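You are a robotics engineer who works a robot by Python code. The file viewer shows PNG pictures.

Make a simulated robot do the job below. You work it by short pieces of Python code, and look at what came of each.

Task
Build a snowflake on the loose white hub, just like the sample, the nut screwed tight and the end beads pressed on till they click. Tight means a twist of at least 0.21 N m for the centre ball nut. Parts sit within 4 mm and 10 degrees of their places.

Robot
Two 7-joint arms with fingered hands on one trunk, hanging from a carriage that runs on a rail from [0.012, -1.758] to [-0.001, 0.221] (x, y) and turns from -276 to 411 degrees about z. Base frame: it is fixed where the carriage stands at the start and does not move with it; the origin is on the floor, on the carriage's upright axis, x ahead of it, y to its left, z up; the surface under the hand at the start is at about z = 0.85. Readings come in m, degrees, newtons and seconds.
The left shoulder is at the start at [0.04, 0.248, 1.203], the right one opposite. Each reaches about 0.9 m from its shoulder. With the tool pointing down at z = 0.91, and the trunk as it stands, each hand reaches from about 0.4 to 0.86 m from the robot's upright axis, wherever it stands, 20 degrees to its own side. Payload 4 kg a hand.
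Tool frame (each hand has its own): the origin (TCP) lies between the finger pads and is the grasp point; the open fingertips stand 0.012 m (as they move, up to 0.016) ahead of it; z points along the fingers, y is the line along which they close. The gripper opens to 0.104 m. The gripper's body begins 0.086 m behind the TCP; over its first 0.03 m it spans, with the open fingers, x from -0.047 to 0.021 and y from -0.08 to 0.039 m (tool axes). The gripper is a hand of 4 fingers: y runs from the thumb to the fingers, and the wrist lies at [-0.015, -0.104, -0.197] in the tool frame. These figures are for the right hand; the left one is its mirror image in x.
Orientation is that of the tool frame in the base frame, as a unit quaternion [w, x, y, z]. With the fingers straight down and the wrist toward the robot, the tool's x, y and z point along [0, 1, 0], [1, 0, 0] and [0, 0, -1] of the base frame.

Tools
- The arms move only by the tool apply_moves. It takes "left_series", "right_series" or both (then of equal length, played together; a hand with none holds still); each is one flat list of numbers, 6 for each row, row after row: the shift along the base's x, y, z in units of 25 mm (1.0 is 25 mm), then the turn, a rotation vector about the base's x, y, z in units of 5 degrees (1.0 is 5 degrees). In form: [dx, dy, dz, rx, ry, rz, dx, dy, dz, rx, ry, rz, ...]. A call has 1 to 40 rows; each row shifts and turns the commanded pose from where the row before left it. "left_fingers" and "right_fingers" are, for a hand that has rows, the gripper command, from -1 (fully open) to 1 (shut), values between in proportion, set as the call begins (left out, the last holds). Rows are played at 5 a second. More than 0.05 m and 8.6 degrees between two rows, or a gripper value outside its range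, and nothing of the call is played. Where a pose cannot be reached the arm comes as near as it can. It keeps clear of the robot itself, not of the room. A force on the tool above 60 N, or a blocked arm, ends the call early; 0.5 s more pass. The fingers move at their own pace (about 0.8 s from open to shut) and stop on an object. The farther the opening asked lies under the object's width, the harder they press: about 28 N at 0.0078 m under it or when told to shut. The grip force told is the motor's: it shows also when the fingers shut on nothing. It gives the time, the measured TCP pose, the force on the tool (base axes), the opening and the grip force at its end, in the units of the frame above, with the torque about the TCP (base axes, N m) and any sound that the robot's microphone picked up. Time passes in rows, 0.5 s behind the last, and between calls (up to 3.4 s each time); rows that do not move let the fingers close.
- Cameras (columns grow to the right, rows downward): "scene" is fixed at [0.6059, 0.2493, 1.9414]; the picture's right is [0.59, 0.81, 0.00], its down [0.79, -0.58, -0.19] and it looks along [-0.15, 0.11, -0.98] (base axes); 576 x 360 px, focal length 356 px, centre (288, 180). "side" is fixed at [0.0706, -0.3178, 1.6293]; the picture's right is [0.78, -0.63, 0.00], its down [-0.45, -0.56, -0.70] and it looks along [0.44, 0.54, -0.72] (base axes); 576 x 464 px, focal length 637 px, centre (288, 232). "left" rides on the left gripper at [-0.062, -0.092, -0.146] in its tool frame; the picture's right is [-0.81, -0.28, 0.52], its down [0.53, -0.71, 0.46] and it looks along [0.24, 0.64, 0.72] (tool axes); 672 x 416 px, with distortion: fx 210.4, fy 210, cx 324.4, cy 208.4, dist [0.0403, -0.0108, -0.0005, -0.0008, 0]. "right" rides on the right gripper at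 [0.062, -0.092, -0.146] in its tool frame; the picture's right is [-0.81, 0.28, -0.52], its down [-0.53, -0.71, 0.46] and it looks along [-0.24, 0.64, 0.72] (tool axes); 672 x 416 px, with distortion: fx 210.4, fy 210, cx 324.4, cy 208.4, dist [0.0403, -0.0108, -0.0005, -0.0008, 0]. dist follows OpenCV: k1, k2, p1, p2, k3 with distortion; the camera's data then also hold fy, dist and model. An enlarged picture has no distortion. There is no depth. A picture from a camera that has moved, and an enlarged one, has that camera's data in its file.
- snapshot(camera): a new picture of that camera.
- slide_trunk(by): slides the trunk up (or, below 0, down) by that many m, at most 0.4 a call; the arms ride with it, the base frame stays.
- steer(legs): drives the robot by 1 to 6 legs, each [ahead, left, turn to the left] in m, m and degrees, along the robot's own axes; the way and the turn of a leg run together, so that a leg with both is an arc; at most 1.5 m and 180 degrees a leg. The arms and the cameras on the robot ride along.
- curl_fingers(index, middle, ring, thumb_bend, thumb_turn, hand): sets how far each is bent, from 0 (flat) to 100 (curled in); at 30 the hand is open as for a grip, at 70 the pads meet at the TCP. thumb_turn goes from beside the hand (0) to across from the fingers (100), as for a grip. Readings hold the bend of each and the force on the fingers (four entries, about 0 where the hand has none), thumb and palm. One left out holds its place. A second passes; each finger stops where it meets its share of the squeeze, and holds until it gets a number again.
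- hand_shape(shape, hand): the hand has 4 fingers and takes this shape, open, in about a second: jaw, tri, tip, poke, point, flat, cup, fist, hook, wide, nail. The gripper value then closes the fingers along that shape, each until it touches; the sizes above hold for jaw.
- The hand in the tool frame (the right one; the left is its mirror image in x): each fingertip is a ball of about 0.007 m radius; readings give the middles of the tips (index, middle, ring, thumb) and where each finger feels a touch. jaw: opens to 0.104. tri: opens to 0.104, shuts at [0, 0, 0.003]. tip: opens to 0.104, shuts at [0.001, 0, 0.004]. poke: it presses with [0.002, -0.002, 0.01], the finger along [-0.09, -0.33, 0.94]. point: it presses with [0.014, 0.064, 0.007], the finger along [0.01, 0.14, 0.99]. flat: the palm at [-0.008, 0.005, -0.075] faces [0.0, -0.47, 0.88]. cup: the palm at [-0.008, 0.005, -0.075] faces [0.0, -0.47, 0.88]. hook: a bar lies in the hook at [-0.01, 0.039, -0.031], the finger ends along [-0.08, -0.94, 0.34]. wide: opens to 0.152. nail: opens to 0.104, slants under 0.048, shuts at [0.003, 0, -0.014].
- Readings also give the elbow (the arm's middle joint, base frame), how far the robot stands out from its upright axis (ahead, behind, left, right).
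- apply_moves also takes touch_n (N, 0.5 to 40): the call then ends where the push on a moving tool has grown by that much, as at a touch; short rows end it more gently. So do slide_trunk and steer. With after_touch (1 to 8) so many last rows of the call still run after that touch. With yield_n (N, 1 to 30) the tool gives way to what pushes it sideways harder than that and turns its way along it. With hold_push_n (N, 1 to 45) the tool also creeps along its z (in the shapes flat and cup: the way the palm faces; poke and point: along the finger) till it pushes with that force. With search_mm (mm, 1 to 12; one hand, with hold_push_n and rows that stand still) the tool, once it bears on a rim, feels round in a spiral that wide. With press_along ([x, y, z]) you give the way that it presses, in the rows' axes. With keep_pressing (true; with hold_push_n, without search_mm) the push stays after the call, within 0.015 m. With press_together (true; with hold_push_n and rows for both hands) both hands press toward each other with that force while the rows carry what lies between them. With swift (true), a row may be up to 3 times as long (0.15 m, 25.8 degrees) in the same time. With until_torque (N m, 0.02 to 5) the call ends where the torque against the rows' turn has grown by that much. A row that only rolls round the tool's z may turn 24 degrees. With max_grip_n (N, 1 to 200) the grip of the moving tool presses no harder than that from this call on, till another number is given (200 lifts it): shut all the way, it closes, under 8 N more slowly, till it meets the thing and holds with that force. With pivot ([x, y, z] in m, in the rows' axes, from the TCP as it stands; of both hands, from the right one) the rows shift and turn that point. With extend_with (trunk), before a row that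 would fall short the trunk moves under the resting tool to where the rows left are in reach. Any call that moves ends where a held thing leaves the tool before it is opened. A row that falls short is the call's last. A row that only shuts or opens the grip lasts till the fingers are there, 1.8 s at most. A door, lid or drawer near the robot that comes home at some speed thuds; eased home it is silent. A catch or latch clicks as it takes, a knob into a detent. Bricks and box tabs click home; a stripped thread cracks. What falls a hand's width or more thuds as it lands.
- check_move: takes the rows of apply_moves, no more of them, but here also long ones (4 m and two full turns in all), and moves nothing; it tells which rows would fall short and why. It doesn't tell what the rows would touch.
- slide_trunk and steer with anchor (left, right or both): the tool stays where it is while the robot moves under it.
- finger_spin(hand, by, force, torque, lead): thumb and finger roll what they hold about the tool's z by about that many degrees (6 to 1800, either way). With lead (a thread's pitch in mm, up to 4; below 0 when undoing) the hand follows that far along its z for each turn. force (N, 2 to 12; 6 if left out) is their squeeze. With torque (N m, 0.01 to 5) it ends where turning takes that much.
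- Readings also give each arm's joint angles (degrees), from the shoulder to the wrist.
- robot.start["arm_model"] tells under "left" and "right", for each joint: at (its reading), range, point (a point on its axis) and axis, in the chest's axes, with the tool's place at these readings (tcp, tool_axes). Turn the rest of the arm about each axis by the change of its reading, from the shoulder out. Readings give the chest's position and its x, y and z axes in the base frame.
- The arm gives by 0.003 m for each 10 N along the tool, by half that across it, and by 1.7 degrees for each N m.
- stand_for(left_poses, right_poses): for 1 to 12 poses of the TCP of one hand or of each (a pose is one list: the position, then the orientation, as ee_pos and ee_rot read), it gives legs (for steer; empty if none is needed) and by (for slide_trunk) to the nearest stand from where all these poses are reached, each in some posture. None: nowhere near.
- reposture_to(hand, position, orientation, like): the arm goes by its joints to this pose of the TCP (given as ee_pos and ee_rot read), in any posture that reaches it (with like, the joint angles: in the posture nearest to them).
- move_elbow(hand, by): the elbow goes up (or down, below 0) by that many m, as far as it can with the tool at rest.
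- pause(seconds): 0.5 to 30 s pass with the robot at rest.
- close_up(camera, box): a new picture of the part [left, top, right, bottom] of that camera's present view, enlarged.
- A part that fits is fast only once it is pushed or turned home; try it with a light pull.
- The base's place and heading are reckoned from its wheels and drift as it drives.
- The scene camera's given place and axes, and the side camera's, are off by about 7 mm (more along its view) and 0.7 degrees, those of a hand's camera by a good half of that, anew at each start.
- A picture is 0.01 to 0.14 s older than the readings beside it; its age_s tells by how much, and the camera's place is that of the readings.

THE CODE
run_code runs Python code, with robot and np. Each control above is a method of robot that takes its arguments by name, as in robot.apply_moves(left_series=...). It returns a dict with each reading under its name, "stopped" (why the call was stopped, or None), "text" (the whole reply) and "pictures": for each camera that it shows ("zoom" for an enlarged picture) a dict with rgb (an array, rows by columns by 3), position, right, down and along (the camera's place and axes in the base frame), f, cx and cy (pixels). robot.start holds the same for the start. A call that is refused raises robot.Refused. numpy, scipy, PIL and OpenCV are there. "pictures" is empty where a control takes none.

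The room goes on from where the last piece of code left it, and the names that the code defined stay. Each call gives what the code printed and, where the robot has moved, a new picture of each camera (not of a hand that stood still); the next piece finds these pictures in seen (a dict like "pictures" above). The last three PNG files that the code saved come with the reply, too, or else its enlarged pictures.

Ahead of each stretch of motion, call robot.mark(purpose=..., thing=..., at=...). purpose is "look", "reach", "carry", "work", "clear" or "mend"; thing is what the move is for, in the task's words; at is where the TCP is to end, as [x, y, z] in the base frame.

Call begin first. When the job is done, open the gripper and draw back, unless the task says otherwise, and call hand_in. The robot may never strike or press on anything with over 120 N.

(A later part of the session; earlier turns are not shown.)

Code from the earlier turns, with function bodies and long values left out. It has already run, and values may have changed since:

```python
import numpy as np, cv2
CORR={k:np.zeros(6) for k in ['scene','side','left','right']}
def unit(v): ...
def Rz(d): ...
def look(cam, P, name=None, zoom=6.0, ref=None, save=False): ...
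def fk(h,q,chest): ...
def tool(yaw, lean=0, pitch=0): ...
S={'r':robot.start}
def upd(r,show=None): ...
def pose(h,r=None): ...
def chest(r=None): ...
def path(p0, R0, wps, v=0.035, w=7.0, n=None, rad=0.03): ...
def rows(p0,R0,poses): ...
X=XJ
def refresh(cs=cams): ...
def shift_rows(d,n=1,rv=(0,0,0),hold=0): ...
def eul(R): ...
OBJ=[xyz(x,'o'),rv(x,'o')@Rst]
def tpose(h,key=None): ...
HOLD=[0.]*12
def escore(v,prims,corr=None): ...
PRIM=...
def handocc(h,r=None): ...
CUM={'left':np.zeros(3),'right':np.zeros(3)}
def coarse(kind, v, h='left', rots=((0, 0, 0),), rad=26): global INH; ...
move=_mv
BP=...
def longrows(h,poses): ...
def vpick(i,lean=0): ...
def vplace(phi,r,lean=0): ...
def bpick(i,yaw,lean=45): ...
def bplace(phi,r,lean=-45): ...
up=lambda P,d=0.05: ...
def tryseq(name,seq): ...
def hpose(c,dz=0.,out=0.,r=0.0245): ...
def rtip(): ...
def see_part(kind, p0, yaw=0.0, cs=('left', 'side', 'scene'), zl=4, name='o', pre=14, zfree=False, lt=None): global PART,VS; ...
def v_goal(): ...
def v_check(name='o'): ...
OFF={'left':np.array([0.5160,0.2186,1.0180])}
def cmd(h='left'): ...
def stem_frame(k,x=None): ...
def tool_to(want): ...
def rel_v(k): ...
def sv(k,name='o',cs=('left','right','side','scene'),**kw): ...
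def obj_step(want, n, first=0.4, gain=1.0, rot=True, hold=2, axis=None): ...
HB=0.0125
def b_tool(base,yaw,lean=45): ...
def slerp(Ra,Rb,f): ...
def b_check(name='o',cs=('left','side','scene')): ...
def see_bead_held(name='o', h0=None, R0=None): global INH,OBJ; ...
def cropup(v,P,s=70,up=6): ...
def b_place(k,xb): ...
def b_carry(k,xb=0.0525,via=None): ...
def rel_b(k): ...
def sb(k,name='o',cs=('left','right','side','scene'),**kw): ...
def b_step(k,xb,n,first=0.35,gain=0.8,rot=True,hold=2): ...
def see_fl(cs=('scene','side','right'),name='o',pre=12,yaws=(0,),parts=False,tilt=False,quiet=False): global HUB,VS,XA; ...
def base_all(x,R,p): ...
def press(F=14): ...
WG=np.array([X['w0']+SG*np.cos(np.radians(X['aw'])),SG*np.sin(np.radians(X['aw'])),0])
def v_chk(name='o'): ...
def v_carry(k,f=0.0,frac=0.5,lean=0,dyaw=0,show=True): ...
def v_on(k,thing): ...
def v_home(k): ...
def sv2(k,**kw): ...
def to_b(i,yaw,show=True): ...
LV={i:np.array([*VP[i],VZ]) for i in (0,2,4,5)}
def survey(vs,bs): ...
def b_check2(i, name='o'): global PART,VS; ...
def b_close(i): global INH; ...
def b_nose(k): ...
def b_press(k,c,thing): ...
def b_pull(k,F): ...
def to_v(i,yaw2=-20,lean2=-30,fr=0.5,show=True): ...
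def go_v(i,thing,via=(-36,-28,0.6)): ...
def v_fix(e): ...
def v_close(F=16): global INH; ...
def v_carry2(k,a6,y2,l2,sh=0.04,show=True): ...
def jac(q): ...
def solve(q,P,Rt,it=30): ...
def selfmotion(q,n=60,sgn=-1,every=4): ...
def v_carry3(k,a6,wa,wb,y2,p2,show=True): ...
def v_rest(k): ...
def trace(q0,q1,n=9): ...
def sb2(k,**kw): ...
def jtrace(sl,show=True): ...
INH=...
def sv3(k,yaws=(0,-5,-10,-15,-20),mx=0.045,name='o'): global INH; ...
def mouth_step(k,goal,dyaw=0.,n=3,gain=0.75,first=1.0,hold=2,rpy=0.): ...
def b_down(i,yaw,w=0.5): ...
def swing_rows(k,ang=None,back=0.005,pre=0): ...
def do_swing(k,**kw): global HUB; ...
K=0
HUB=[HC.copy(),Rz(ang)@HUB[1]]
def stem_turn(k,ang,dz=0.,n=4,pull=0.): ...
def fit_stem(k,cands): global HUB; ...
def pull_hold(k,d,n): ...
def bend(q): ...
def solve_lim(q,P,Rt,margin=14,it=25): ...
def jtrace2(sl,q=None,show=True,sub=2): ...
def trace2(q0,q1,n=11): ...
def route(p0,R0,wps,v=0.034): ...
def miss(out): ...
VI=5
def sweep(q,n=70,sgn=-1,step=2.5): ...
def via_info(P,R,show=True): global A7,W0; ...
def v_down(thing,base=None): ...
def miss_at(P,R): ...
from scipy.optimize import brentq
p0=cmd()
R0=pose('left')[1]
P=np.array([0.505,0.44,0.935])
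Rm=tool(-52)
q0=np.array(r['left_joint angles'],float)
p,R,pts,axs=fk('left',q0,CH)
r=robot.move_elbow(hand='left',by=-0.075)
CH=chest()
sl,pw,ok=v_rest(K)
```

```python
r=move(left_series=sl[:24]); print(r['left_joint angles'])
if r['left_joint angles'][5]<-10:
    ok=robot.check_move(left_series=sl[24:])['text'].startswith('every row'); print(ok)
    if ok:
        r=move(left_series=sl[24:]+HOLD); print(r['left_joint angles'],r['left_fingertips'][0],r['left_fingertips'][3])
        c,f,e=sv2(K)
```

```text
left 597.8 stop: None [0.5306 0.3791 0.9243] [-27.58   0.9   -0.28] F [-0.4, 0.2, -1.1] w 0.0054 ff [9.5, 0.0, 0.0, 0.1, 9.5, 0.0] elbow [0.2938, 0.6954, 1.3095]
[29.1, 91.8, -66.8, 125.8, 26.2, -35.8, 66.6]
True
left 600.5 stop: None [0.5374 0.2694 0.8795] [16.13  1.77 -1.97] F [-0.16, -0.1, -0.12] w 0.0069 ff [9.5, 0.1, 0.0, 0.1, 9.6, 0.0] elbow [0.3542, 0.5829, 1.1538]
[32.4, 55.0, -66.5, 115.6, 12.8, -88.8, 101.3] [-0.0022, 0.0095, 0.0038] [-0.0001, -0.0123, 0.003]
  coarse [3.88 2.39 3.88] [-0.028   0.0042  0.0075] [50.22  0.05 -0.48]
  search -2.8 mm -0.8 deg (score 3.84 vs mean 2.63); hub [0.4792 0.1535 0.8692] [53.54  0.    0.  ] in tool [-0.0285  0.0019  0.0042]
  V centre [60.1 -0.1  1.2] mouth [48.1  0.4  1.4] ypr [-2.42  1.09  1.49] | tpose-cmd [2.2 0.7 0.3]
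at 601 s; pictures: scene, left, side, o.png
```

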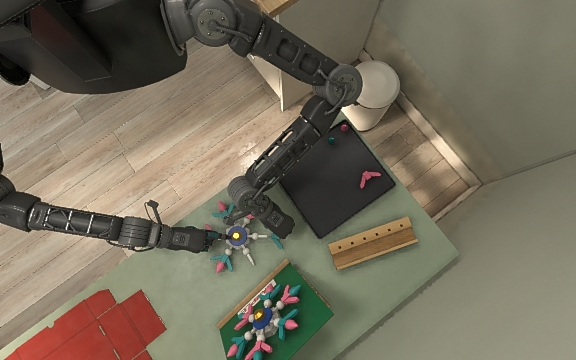

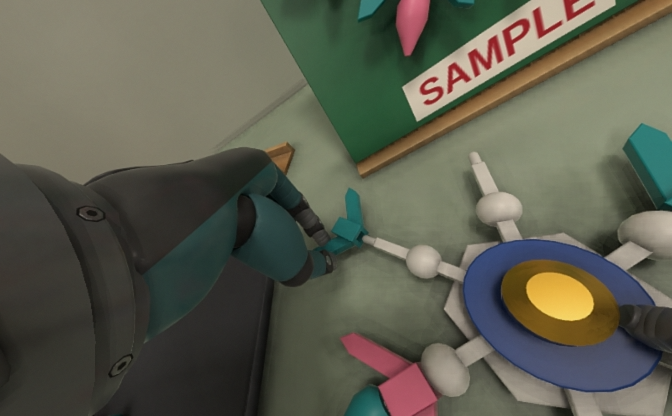

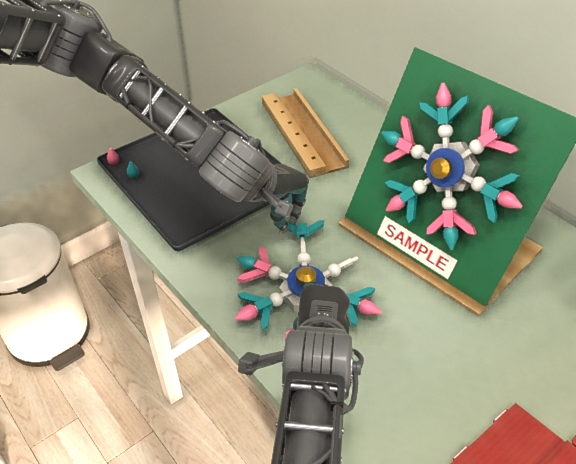

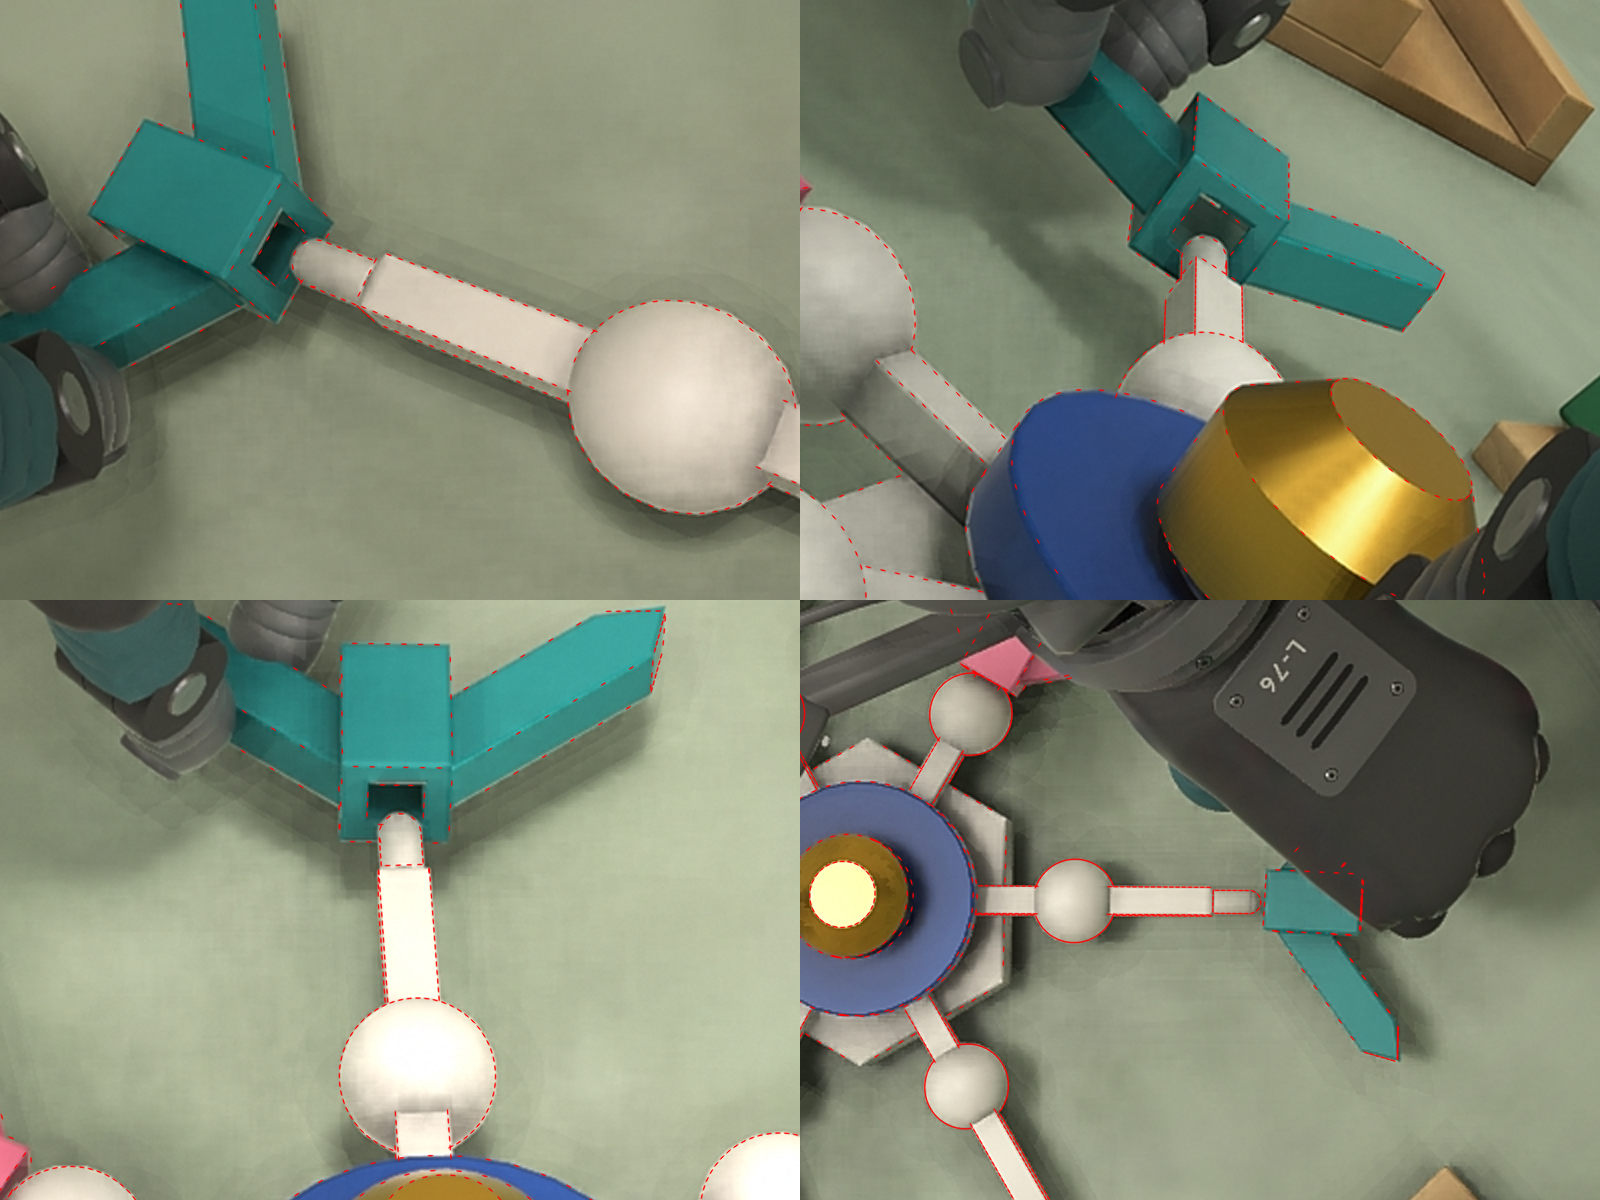

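```python
b,Rs_=stem_frame(K); u=Rs_[:,0]
robot.mark(purpose='carry',thing='teal V',at=list(pose('left')[0]-u*0.039))
r=move(left_series=mouth_step(K,[0.0385,0,0],dyaw=1.2,n=6,first=0.25,gain=0.85,rpy=0.8),touch_n=3.0); print(r['left_fingertips'][0],r['left_fingertips'][3])
c,f,e=sv2(K)
if not r['stopped'] and 0.0365<f[0]<0.0415 and max(abs(f[1]),abs(f[2]))<0.0015 and abs(e[0])<4:
    r=move(left_series=mouth_step(K,[0.0325,0.0002,0],dyaw=-0.6*e[0],n=6,first=0.3,gain=0.95,rpy=0.5),touch_n=2.6); print(r['left_fingertips'][0],r['left_fingertips'][3])
    c,f,e=sv2(K)
```

```text
left 602.6 stop: None [0.5297 0.2592 0.8802] [17.52  0.79 -3.4 ] F [0.27, 0.17, 0.07] w 0.0055 ff [9.6, 0.0, 0.0, 0.0, 9.5, 0.1] elbow [0.3539, 0.5799, 1.1399]
[-0.0022, 0.0095, 0.0038] [-0.0011, -0.0124, 0.0032]
  coarse [3.77 3.78 2.39] [-0.0269  0.0038  0.0031] [54.6  -1.09  1.36]
  search 2.6 mm 0.0 deg (score 4.03 vs mean 2.85); hub [0.479  0.1535 0.8692] [53.26  0.    0.  ] in tool [-0.0264  0.0054  0.0055]
  V centre [50.3 -0.4  1. ] mouth [38.3 -0.6  0.8] ypr [ 1.07 -1.03  0.32] | tpose-cmd [-0.5 -3.1  1.9]
left 605.0 stop: None [0.5266 0.2555 0.8793] [16.78  0.61 -3.12] F [0.37, 0.21, 0.01] w 0.0055 ff [9.4, 0.0, 0.1, 0.0, 9.5, 0.1] elbow [0.3521, 0.5764, 1.1415]
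[-0.0022, 0.0095, 0.0038] [-0.0011, -0.0124, 0.0032]
  coarse [3.82 3.5  3.19] [-0.0277  0.0049  0.006 ] [53.24 -0.49 -1.06]
  search 0.0 mm 0.0 deg (score 4.13 vs mean 3.10); hub [0.4792 0.1533 0.8692] [52.95  0.    0.  ] in tool [-0.0278  0.0045  0.0055]
  V centre [44.5  0.4  0.2] mouth [32.5  0.3  0.2] ypr [ 0.7   0.23 -0.76] | tpose-cmd [ 0.4 -2.   2.1]
at 605 s; pictures: scene, right, left, side, o.png
```

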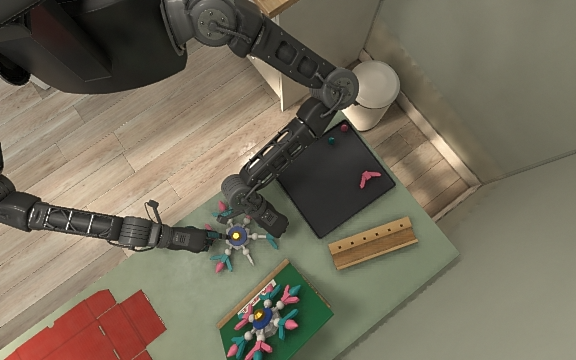

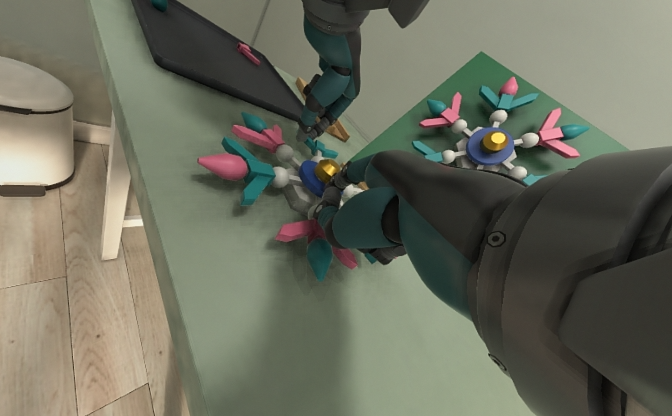

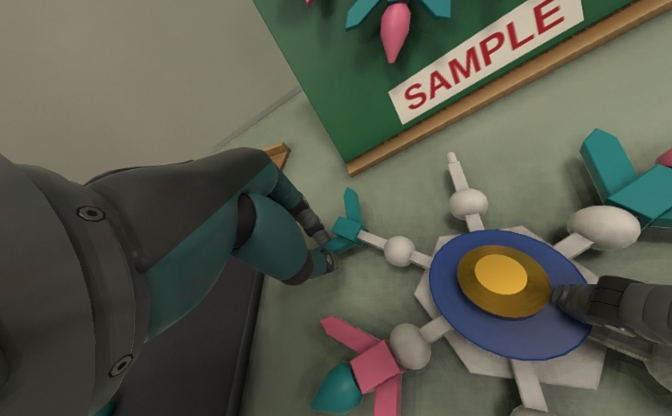

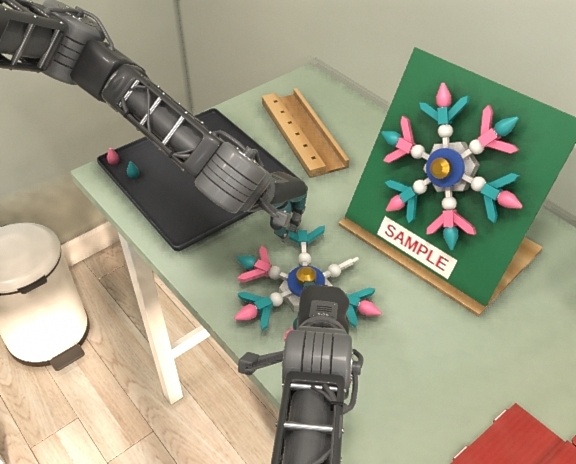

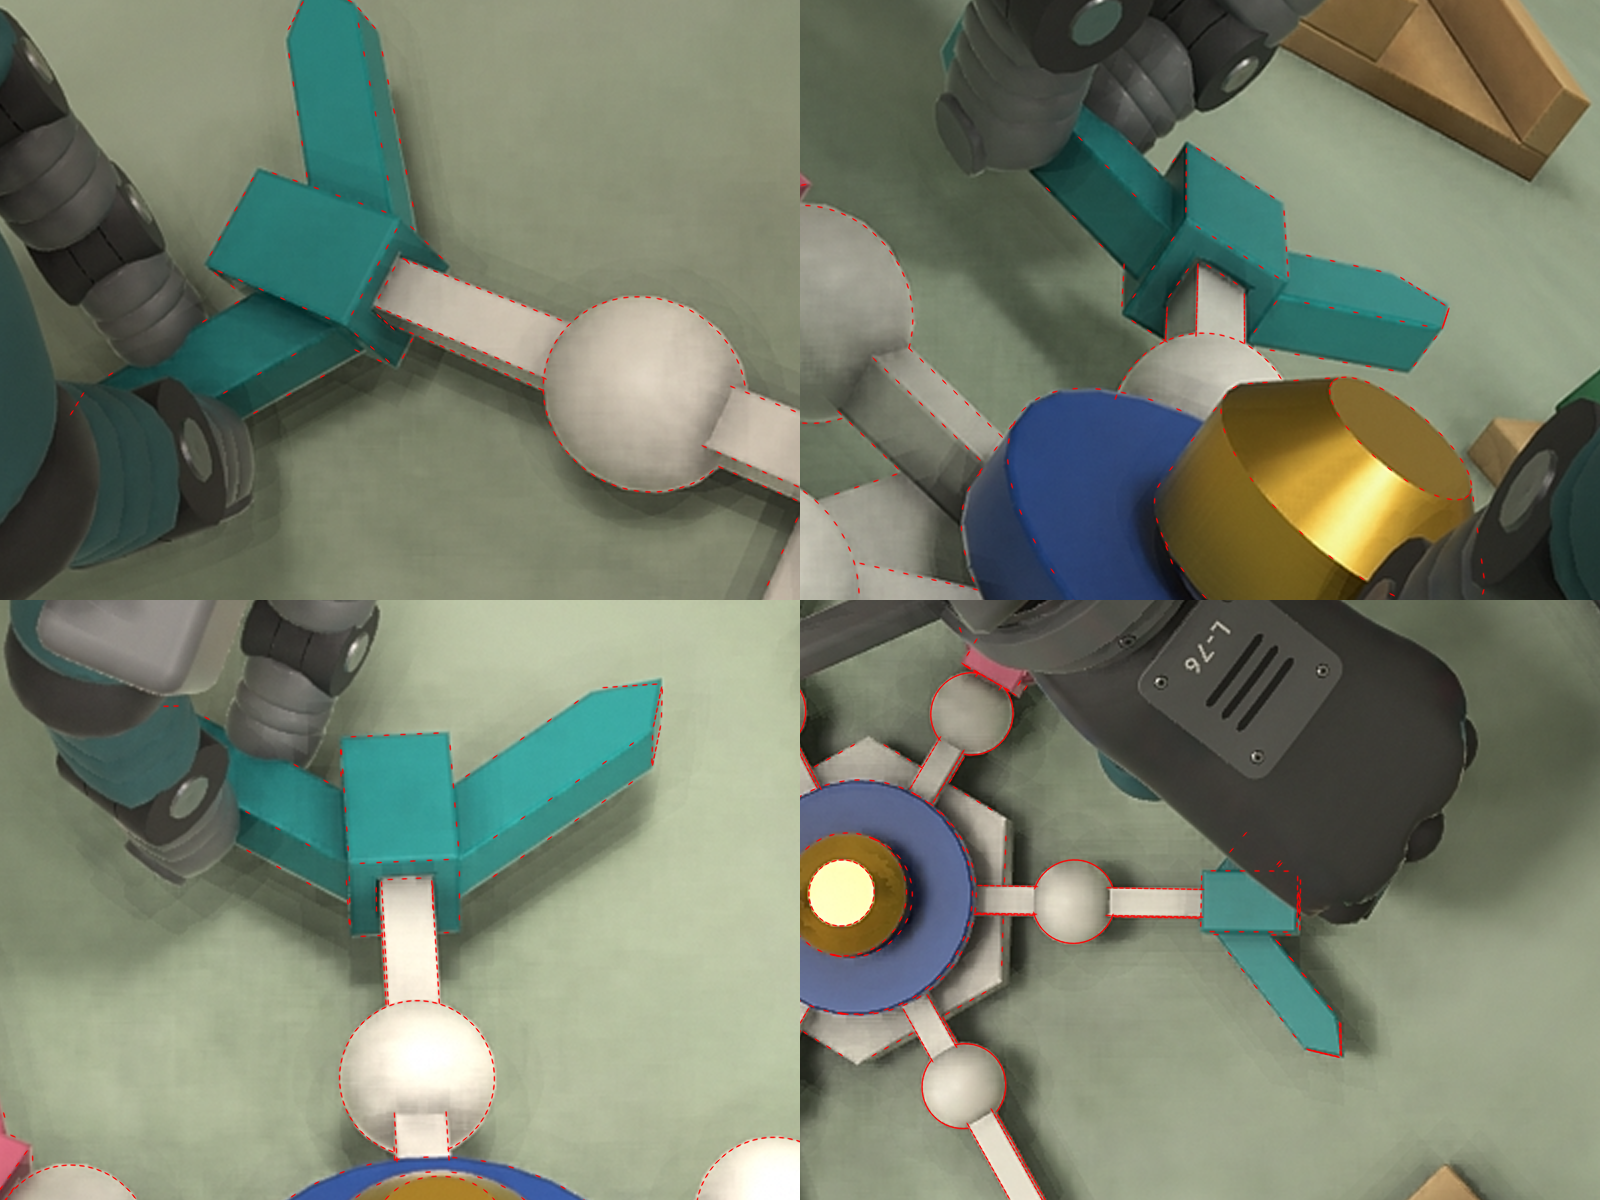

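```python
c=v_home(K)
OFF['left']=OFF['left']+np.array([0.0007,-0.0008,0.0012])
def sim_b(i,yaw,fr=0.55):
    pb,Rb=b_tool(BP[i],yaw); p0=cmd(); R0=pose('left')[1]
    sl,pb,ok=to_b(i,yaw); q=jtrace2(sl+shift_rows([0,0,-0.034],2),show=False)[-1]; print('   pick',np.round(q).astype(int),np.round(fk('left',q,CH)[2][3],2))
    b,Rs_=stem_frame(K); u=Rs_[:,0]; pp=b+u*(0.035+HB)+[0,0,0.003]; Rp=tool(eul(Rs_)[0]-90,-45); pw=pp+u*0.0175; m_=(pb+pw+u*0.03)/2
    s2=rows(pb,Rb,path(pb,Rb,[(pb+[0,0,0.04],slerp(Rb,Rp,0.05)),(np.r_[m_[:2],0.93],slerp(Rb,Rp,fr)),(pw+u*0.03+[0,0,0.02],Rp),(pw+u*0.015,Rp),(pp,Rp)],v=0.03,w=8.0,rad=0.015))
    o=jtrace2(s2,q=q,show=False); q=o[-1]; print('   place',np.round(q).astype(int),np.round(fk('left',q,CH)[2][3],2),'min|j6| %.0f'%np.abs(o[:,5]).min())
    s3=rows(pp,Rp,[(HUB[0]+Rz(a)@(pp-HUB[0]),Rz(a)@Rp) for a in np.linspace(6,62,10)])
    o=jtrace2(s3,q=q,show=False); q=o[-1]; print('   swing',np.round(q).astype(int),np.round(fk('left',q,CH)[2][3],2),'j6',np.round(o[:,5]).astype(int),'max step',np.abs(np.diff(o,axis=0)).max(0).round())
CH=chest()
for yw in (-75,-60,-45,-30,-15): sim_b(5,yw)
```

```text
left 606.1 stop: stopped in row 3 (left hand): the force on the tool changed by as much as was asked; the commanded pose now lies on the row's line, as far along as the tool got [0.5247 0.2538 0.8774] [16.78  0.44 -3.1 ] F [-0.4, 0.4, 0.1] w 0.0045 ff [9.4, 0.1, 0.0, 0.1, 8.7, 0.0] elbow [0.3544, 0.5744, 1.1371]
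   | stopped in row 3 (left hand): the force on the tool changed by as much as was asked; the commanded pose now lies on the row's line, as far along as the tool got
  search -1.8 mm 2.4 deg (score 1.95 vs mean 1.59); hub [0.4796 0.1523 0.8692] [51.68  0.    0.  ] in tool [-0.0269  0.0045  0.0034]
  V centre [42.2  4.6  0.8] mouth [30.2  3.9  1.2] ypr [ 2.98  1.92 -1.03] | tpose-cmd [12.1 14.3  0.9]
B 5 yaw -75 17 every row is in reach
   pick [  8 105 -99 110 -96 -55 115] [0.26 0.7  1.37]
   place [-80 149   0  87 -98 -51 254] [0.46 0.45 1.34] min|j6| 27
   swing [-97 128  27 127 -23 -78 195] [0.43 0.55 1.27] j6 [-46 -40 -32 -28 -33 -41 -50 -59 -69 -78] max step [ 5. 11.  9.  6. 13. 10. 16.]
B 5 yaw -60 17 every row is in reach
   pick [  8 104 -99 116 -76 -58 107] [0.26 0.71 1.37]
   place [-80 149   0  87 -98 -51 254] [0.46 0.45 1.34] min|j6| 12
   swing [-97 128  27 127 -23 -78 195] [0.43 0.55 1.27] j6 [-46 -40 -32 -28 -33 -41 -50 -59 -69 -78] max step [ 5. 11.  9.  6. 13. 10. 16.]
B 5 yaw -45 17 every row is in reach
   pick [  8 103 -96 122 -57 -62 100] [0.27 0.71 1.36]
   place [ 10  56 -32  87 -65  40 161] [0.3  0.62 1.14] min|j6| 1
   swing [ -2  67 -58 127 -33 -59 158] [0.27 0.67 1.17] j6 [ 29  17   5  -5 -14 -23 -32 -42 -50 -59] max step [ 4.  6. 10.  6. 10. 12.  3.]
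B 5 yaw -30 17 every row is in reach
   pick [  9 100 -92 126 -39 -69  95] [0.27 0.7  1.35]
   place [-81 139  10  87  70  43  77] [0.45 0.49 1.33] min|j6| 1
   swing [-90 141  16 127 163  83  27] [0.46 0.48 1.29] j6 [40 40 42 46 50 56 62 69 76 83] max step [ 4.  2.  4.  6. 12.  7.  9.]
B 5 yaw -15 17 every row is in reach
   pick [ 11  97 -88 127 -21 -76  93] [0.28 0.7  1.33]
   place [-81 139  10  87  70  43  77] [0.45 0.49 1.33] min|j6| 3
   swing [-90 141  16 127 163  83  27] [0.46 0.48 1.29] j6 [40 40 42 46 50 56 62 69 76 83] max step [ 4.  2.  4.  6. 12.  7.  9.]
at 607 s; pictures: scene, right, side, o.png
```

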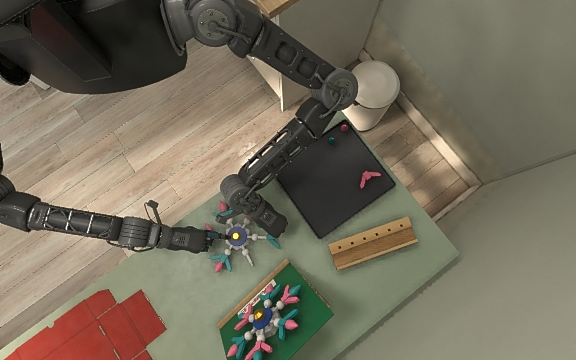

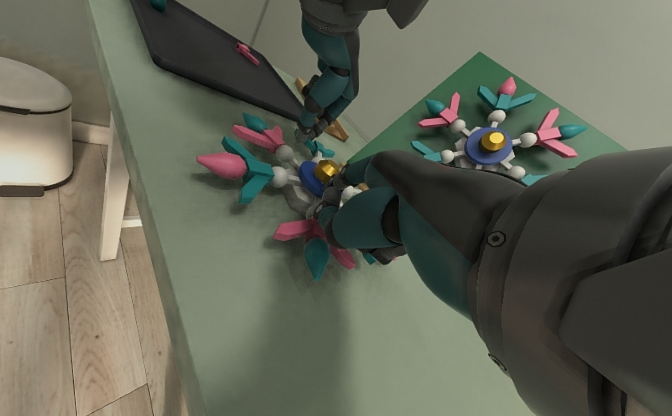

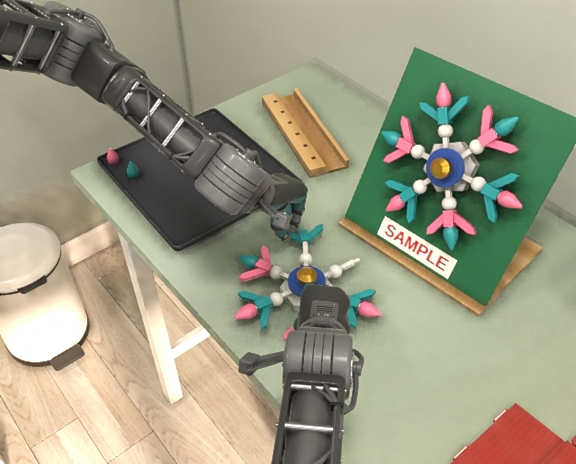

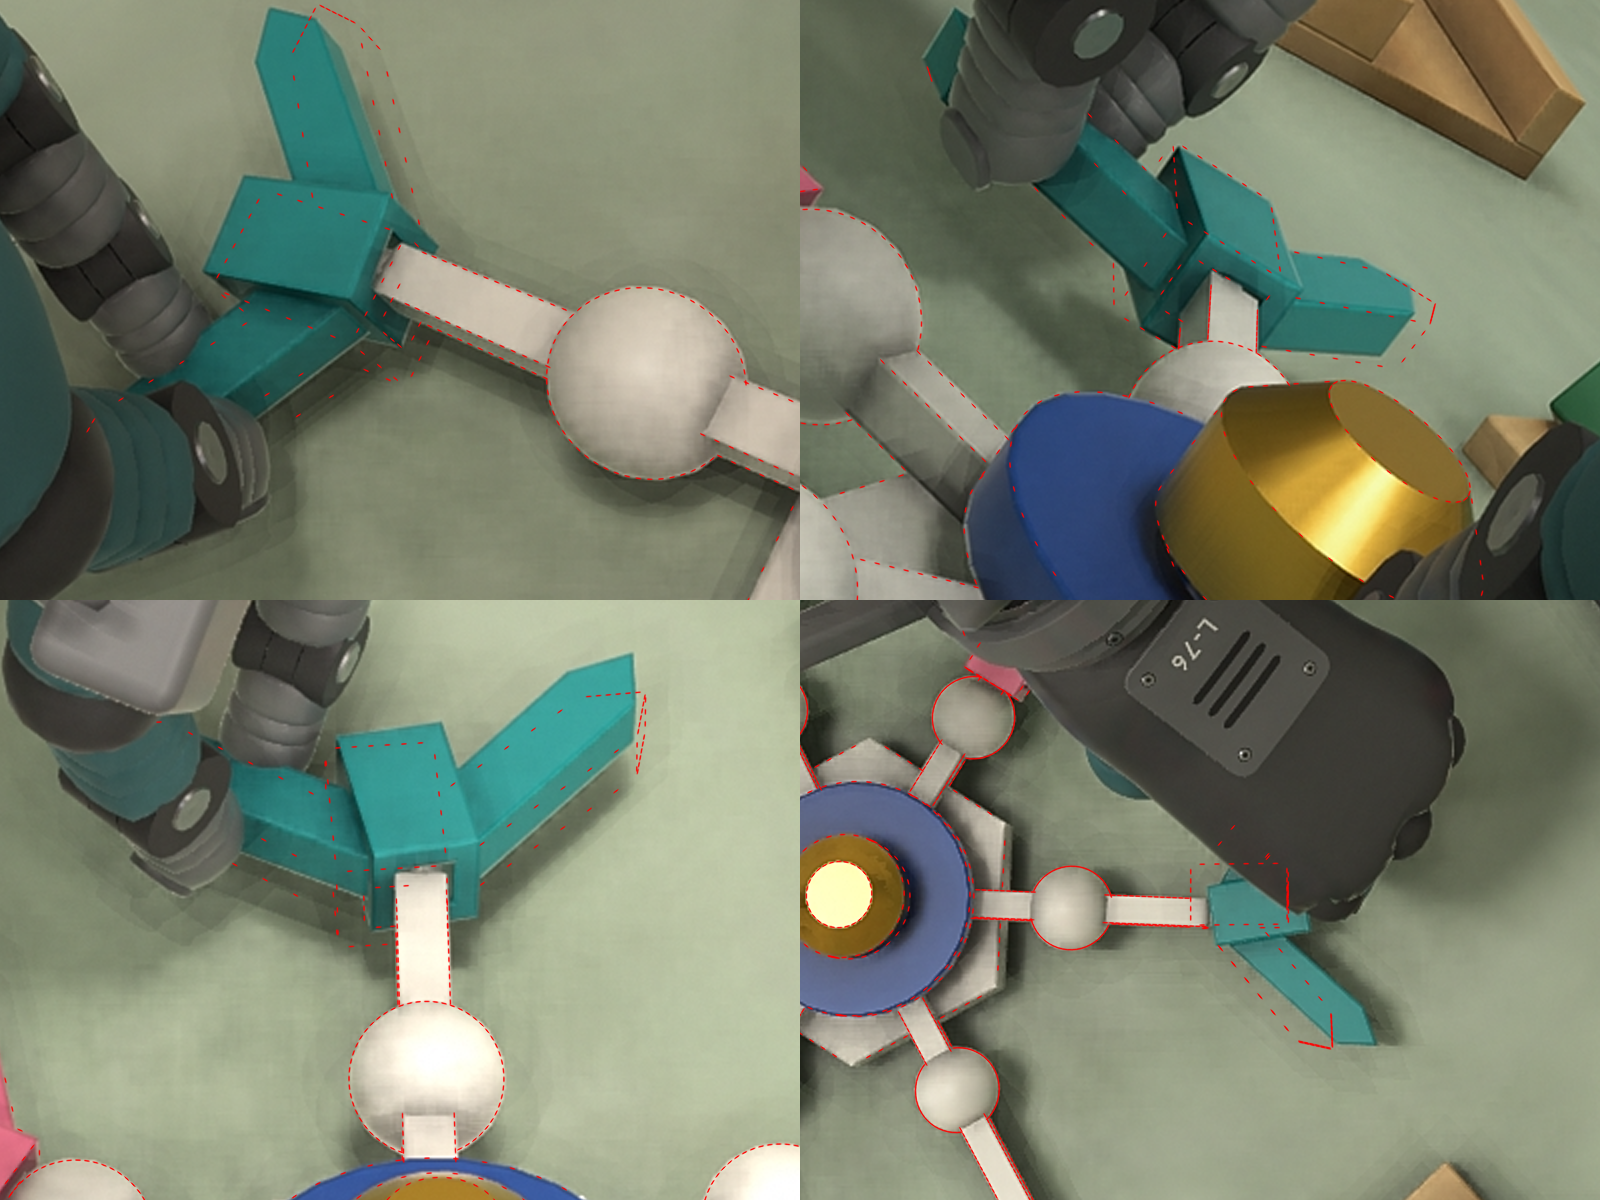

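```python
print(S['r']['left_fingertips'],S['r'].get('left_touch'),S['r']['left_force'])
OFF['left']=pose('left')[0]-CUM['left']
def sv4(k,cands,name='o'):
    global INH
    b,Rs_=stem_frame(k); refresh(['left']); CORR.pop('tleft',None); vl=look('left',b+Rs_@[0.045,0,0],zoom=3.2)
    p,R=pose('left'); out=[]; occ=handocc('left')
    for mx,a in cands:
        Rn=Rs_@Rz(a); cn=b+Rs_@[mx,0,0]+Rn@[0.012,0,0]; INH=[R.T@(cn-p),R.T@Rn]; coarse('v',vl,rots=((0,0,0),),rad=22)
        s,n=escore(vl,PRIM['v'](X,R@INH[1],p+R@INH[0])+occ); out.append((s/max(n,1),INH))
    INH=max(out,key=lambda o:o[0])[1]
    return sv(k,verbose=0,name=name)
c,f,e=sv4(K,((0.0355,9),(0.0355,12),(0.0355,15)))
```

```text
[[-0.001, 0.0107, 0.0045], [0.008, -0.0022, -0.0588], [0.0258, -0.0037, -0.066], [-0.0021, -0.0114, 0.0025]] [[-0.0003, 0.006, 0.0039], None, None, [-0.0017, -0.0051, 0.0029]] [-0.4, 0.4, 0.1]
  coarse [3.34] [-0.0261  0.0095  0.0044] [61.97 -0.2   1.88]
  coarse [3.8] [-0.0265  0.0096  0.0044] [62.78  0.51  1.78]
  coarse [2.92] [-0.0276  0.009   0.0047] [64.62 -1.    0.94]
  search 1.4 mm 0.0 deg (score 3.90 vs mean 2.82); hub [0.4796 0.1523 0.8692] [51.67  0.    0.  ] in tool [-0.0264  0.0101  0.0051]
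  V centre [47.2  1.6 -1.1] mouth [35.4 -0.7 -0.8] ypr [11.44  1.22  1.68] | tpose-cmd [-1.1  0.4 -0.4]
at 607 s; pictures: o.png
```

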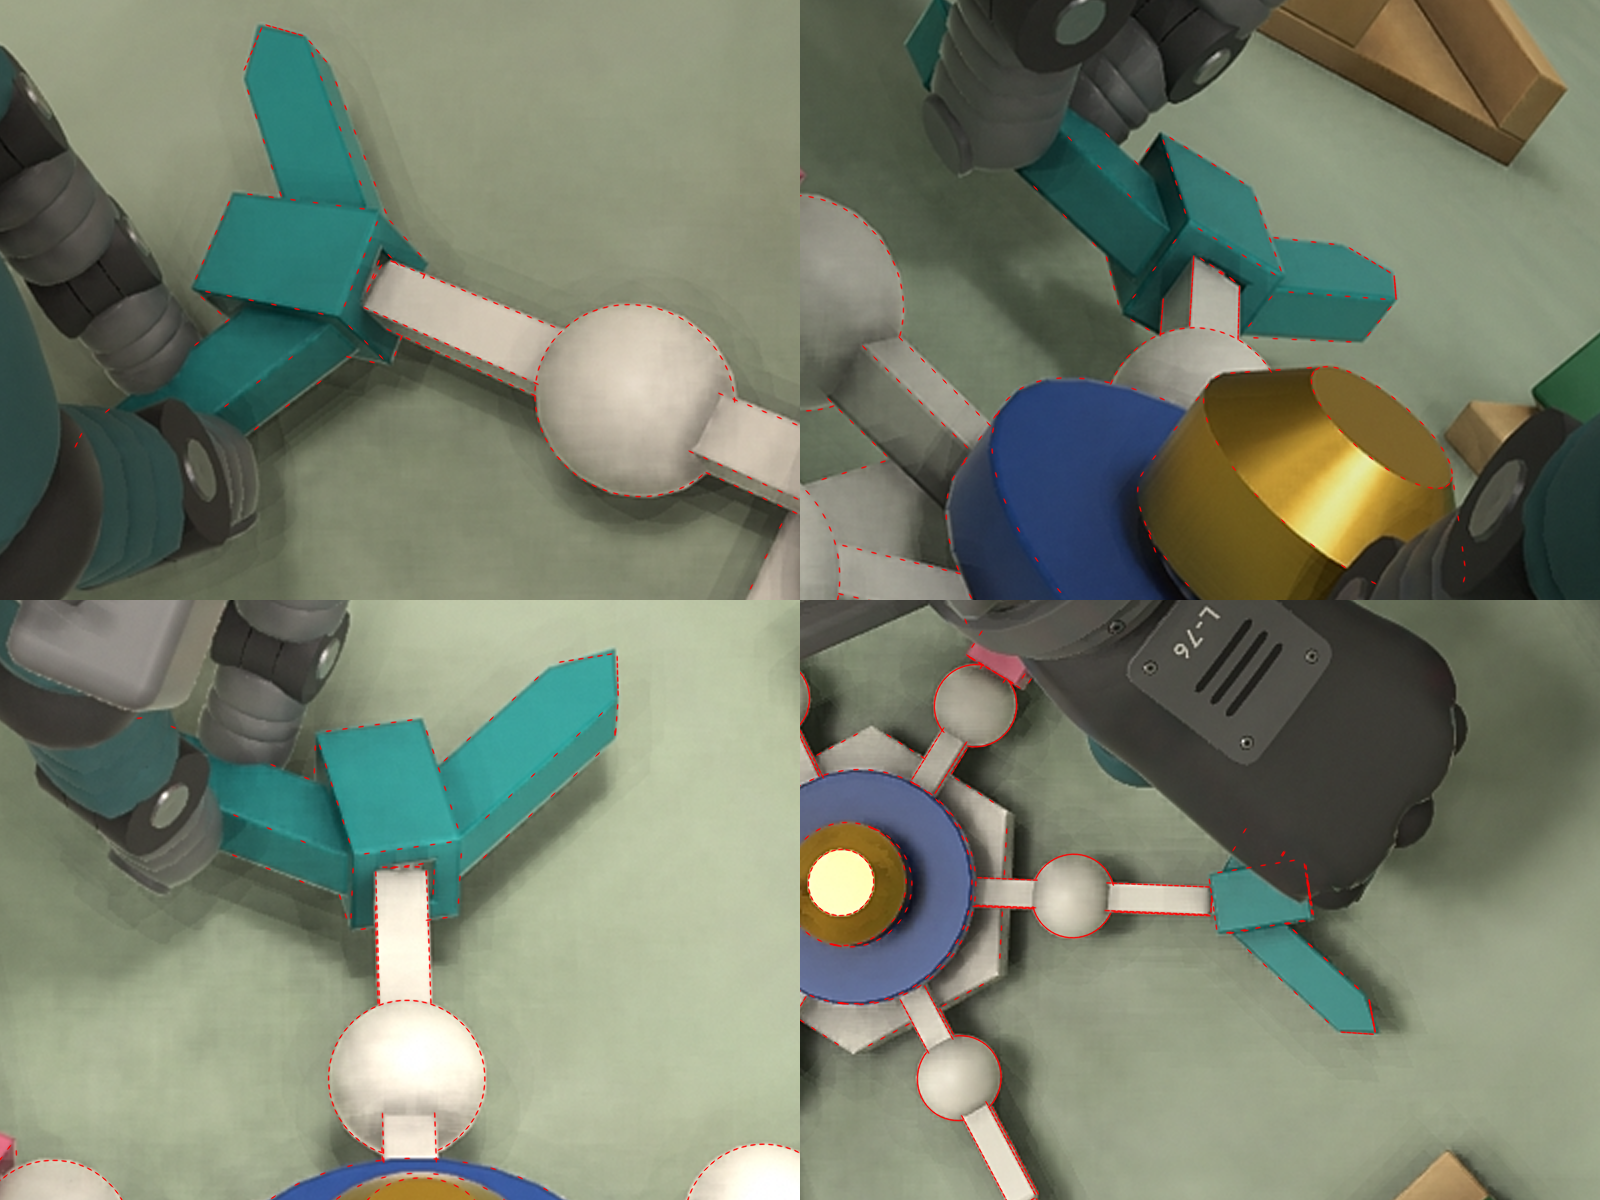

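```python
b,Rs_=stem_frame(K); p,R=tpose('left')
G=OBJ[0]+OBJ[1]@WG                      # pinch point on the wing
Rrel=Rz(-9.0)@OBJ[1]; crel=G-Rrel@WG      # V as it lies once the fingers spring back
mrel=crel+Rrel@[-0.012,0,0]; print(Rs_.T@(mrel-b),eul(Rs_.T@Rrel))
dy=-3.5; goal=b+Rs_@[0.0378,0,0.0001]; out=[]
for t in (0.2,0.5,0.8,1.0):
    Gm=Rz(dy*t); out.append((mrel+(goal-mrel)*t+Gm@(p-mrel),Gm@R))
print(Rs_.T@(out[-1][0]-p))
robot.mark(purpose='mend',thing='teal V',at=list(out[-1][0]))
r=move(left_series=rows(p,R,out)+HOLD); print(r['left_fingertips'][0],r['left_fingertips'][3])
c,f,e=sv4(K,((0.038,-2),(0.039,2),(0.041,6)))
```

```text
[ 0.0313  0.0025 -0.0008] [2.44 1.23 1.59]
[ 0.0081 -0.0039  0.0009]
left 608.4 stop: None [0.5335 0.2589 0.8792] [13.34  0.45 -3.15] F [0.2, 0.08, -0.29] w 0.0038 ff [9.1, 0.0, 0.0, 0.0, 9.2, 0.0] elbow [0.3512, 0.5839, 1.1483]
[-0.0017, 0.0097, 0.0036] [0.0012, -0.0109, 0.0027]
  coarse [3.26] [-0.0276  0.0026  0.0069] [47.95  0.32  1.43]
  coarse [2.23] [-0.0304  0.0025  0.0088] [53.   -0.05  0.95]
  coarse [2.02] [-0.0301  0.0054  0.0079] [55.44 -0.95  0.41]
  search -0.8 mm 0.0 deg (score 4.05 vs mean 3.05); hub [0.4792 0.1533 0.8692] [52.54  0.    0.  ] in tool [-0.027   0.0015  0.0058]
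  V centre [47.9 -0.3  0.6] mouth [36.   0.8  0.7] ypr [-5.69  0.61  1.44] | tpose-cmd [0.8 1.4 1.5]
at 609 s; pictures: scene, left, side, o.png
```

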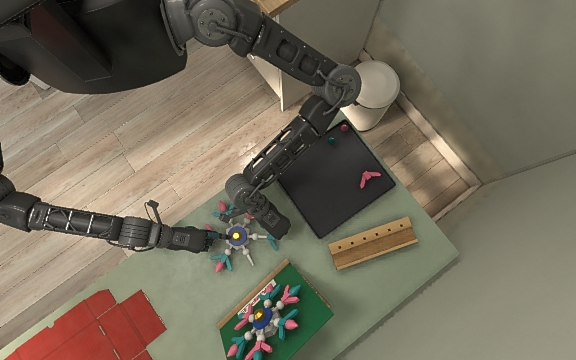

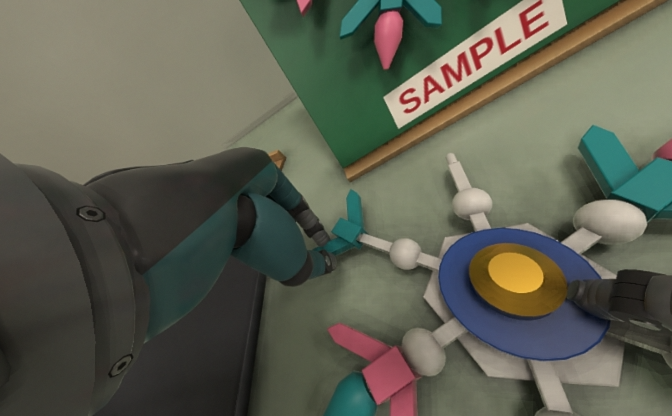

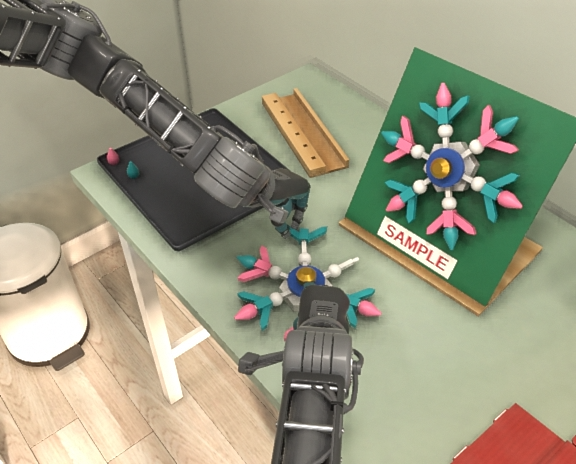

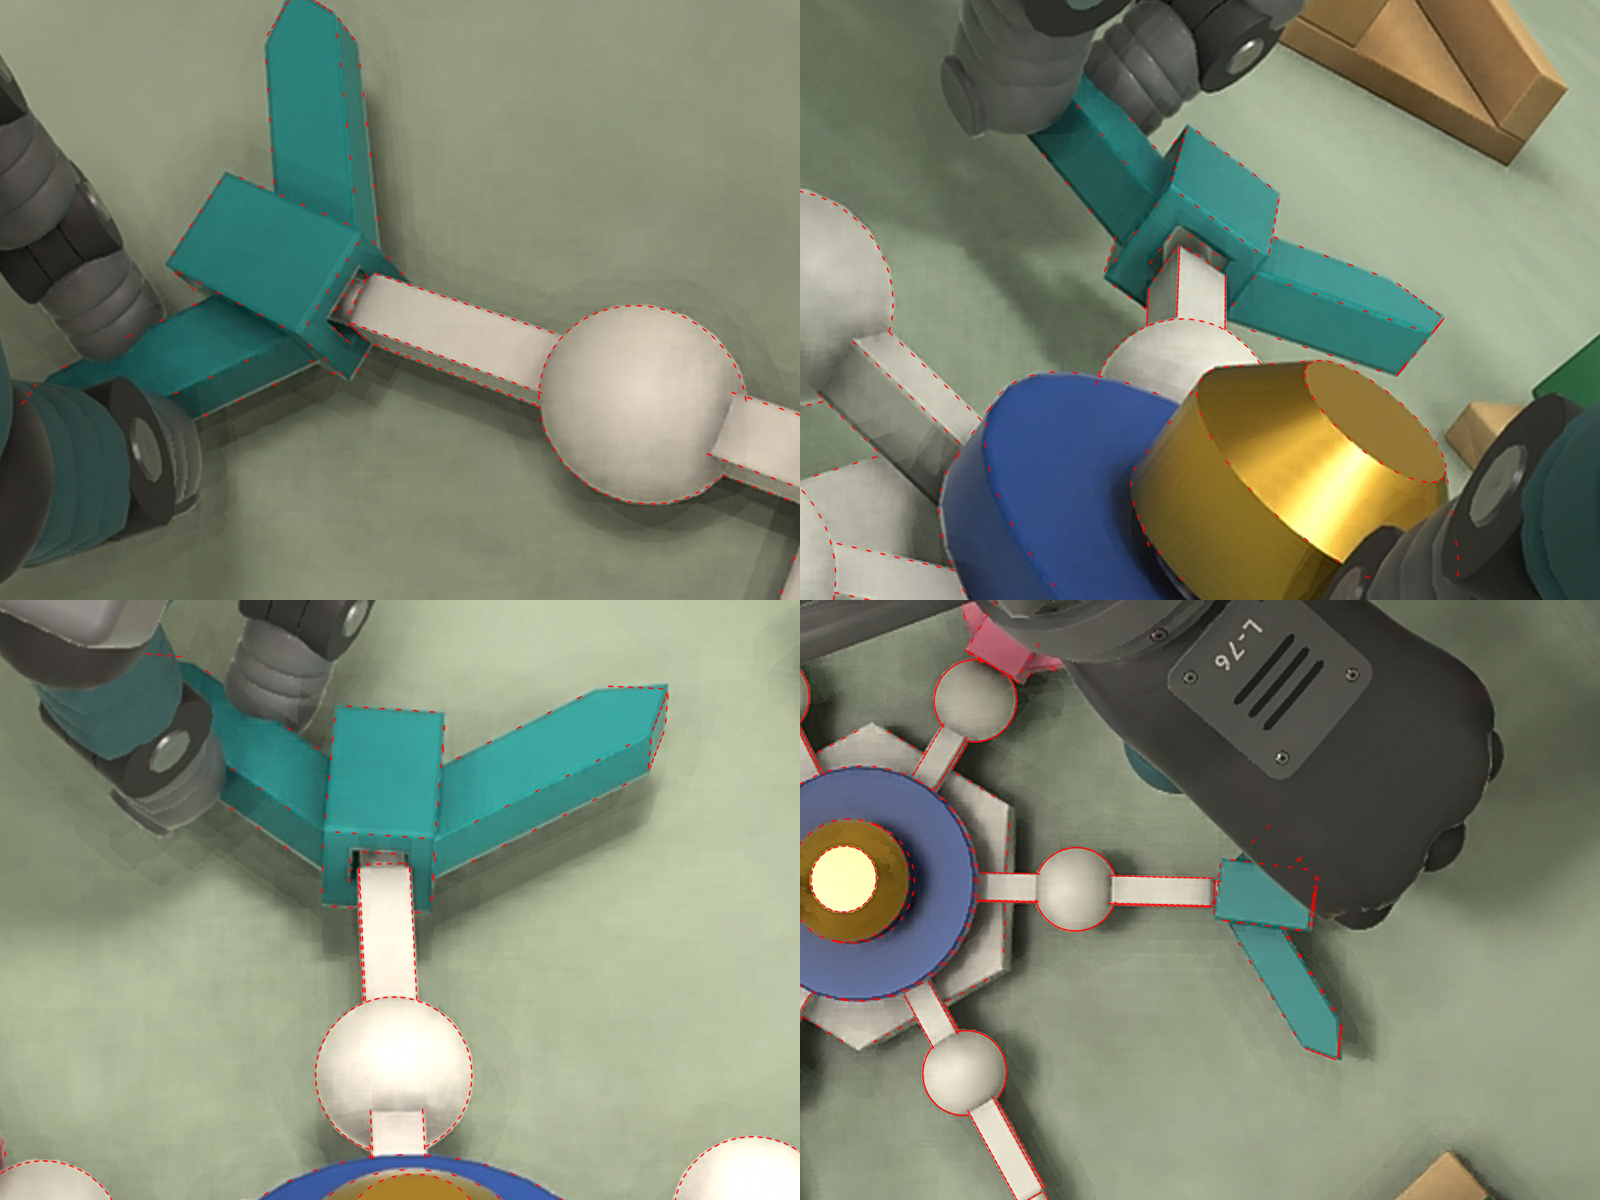

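```python
b,Rs_=stem_frame(K); u=Rs_[:,0]
robot.mark(purpose='carry',thing='teal V',at=list(pose('left')[0]-u*0.027))
r=move(left_series=mouth_step(K,[0.0295,0.0003,0.0],dyaw=2.5,n=7,first=0.25,gain=0.9,rpy=0.6),touch_n=2.8); print(r['left_fingertips'][0],r['left_fingertips'][3])
if r['stopped']: OFF['left']=pose('left')[0]-CUM['left']
c,f,e=sv4(K,((0.030,-2),(0.032,2),(0.035,7)))
```

```text
left 610.9 stop: None [0.5279 0.2522 0.8774] [15.62  0.04 -3.85] F [-0.41, -0.25, 0.03] w 0.0044 ff [9.8, 0.0, 0.1, 0.0, 9.7, 0.0] elbow [0.3513, 0.5792, 1.1441]
[-0.0014, 0.0093, 0.0037] [0.0001, -0.0122, 0.0032]
  coarse [3.82] [-0.0264  0.0037  0.0043] [52.48 -1.15 -0.98]
  coarse [3.84] [-0.0263  0.0043  0.0051] [52.36 -1.37 -1.31]
  coarse [2.84] [-0.0255  0.0051  0.0065] [54.54 -2.41  0.6 ]
  search 0.0 mm 0.0 deg (score 4.08 vs mean 3.08); hub [0.4794 0.1531 0.8692] [52.06  0.    0.  ] in tool [-0.0264  0.0039  0.0047]
  V centre [42.3 -0.1 -0.3] mouth [30.3 -0.3 -0.5] ypr [ 0.74 -0.7  -1.08] | tpose-cmd [-0.1  0.2 -0. ]
at 611 s; pictures: scene, right, left, side, o.png
```

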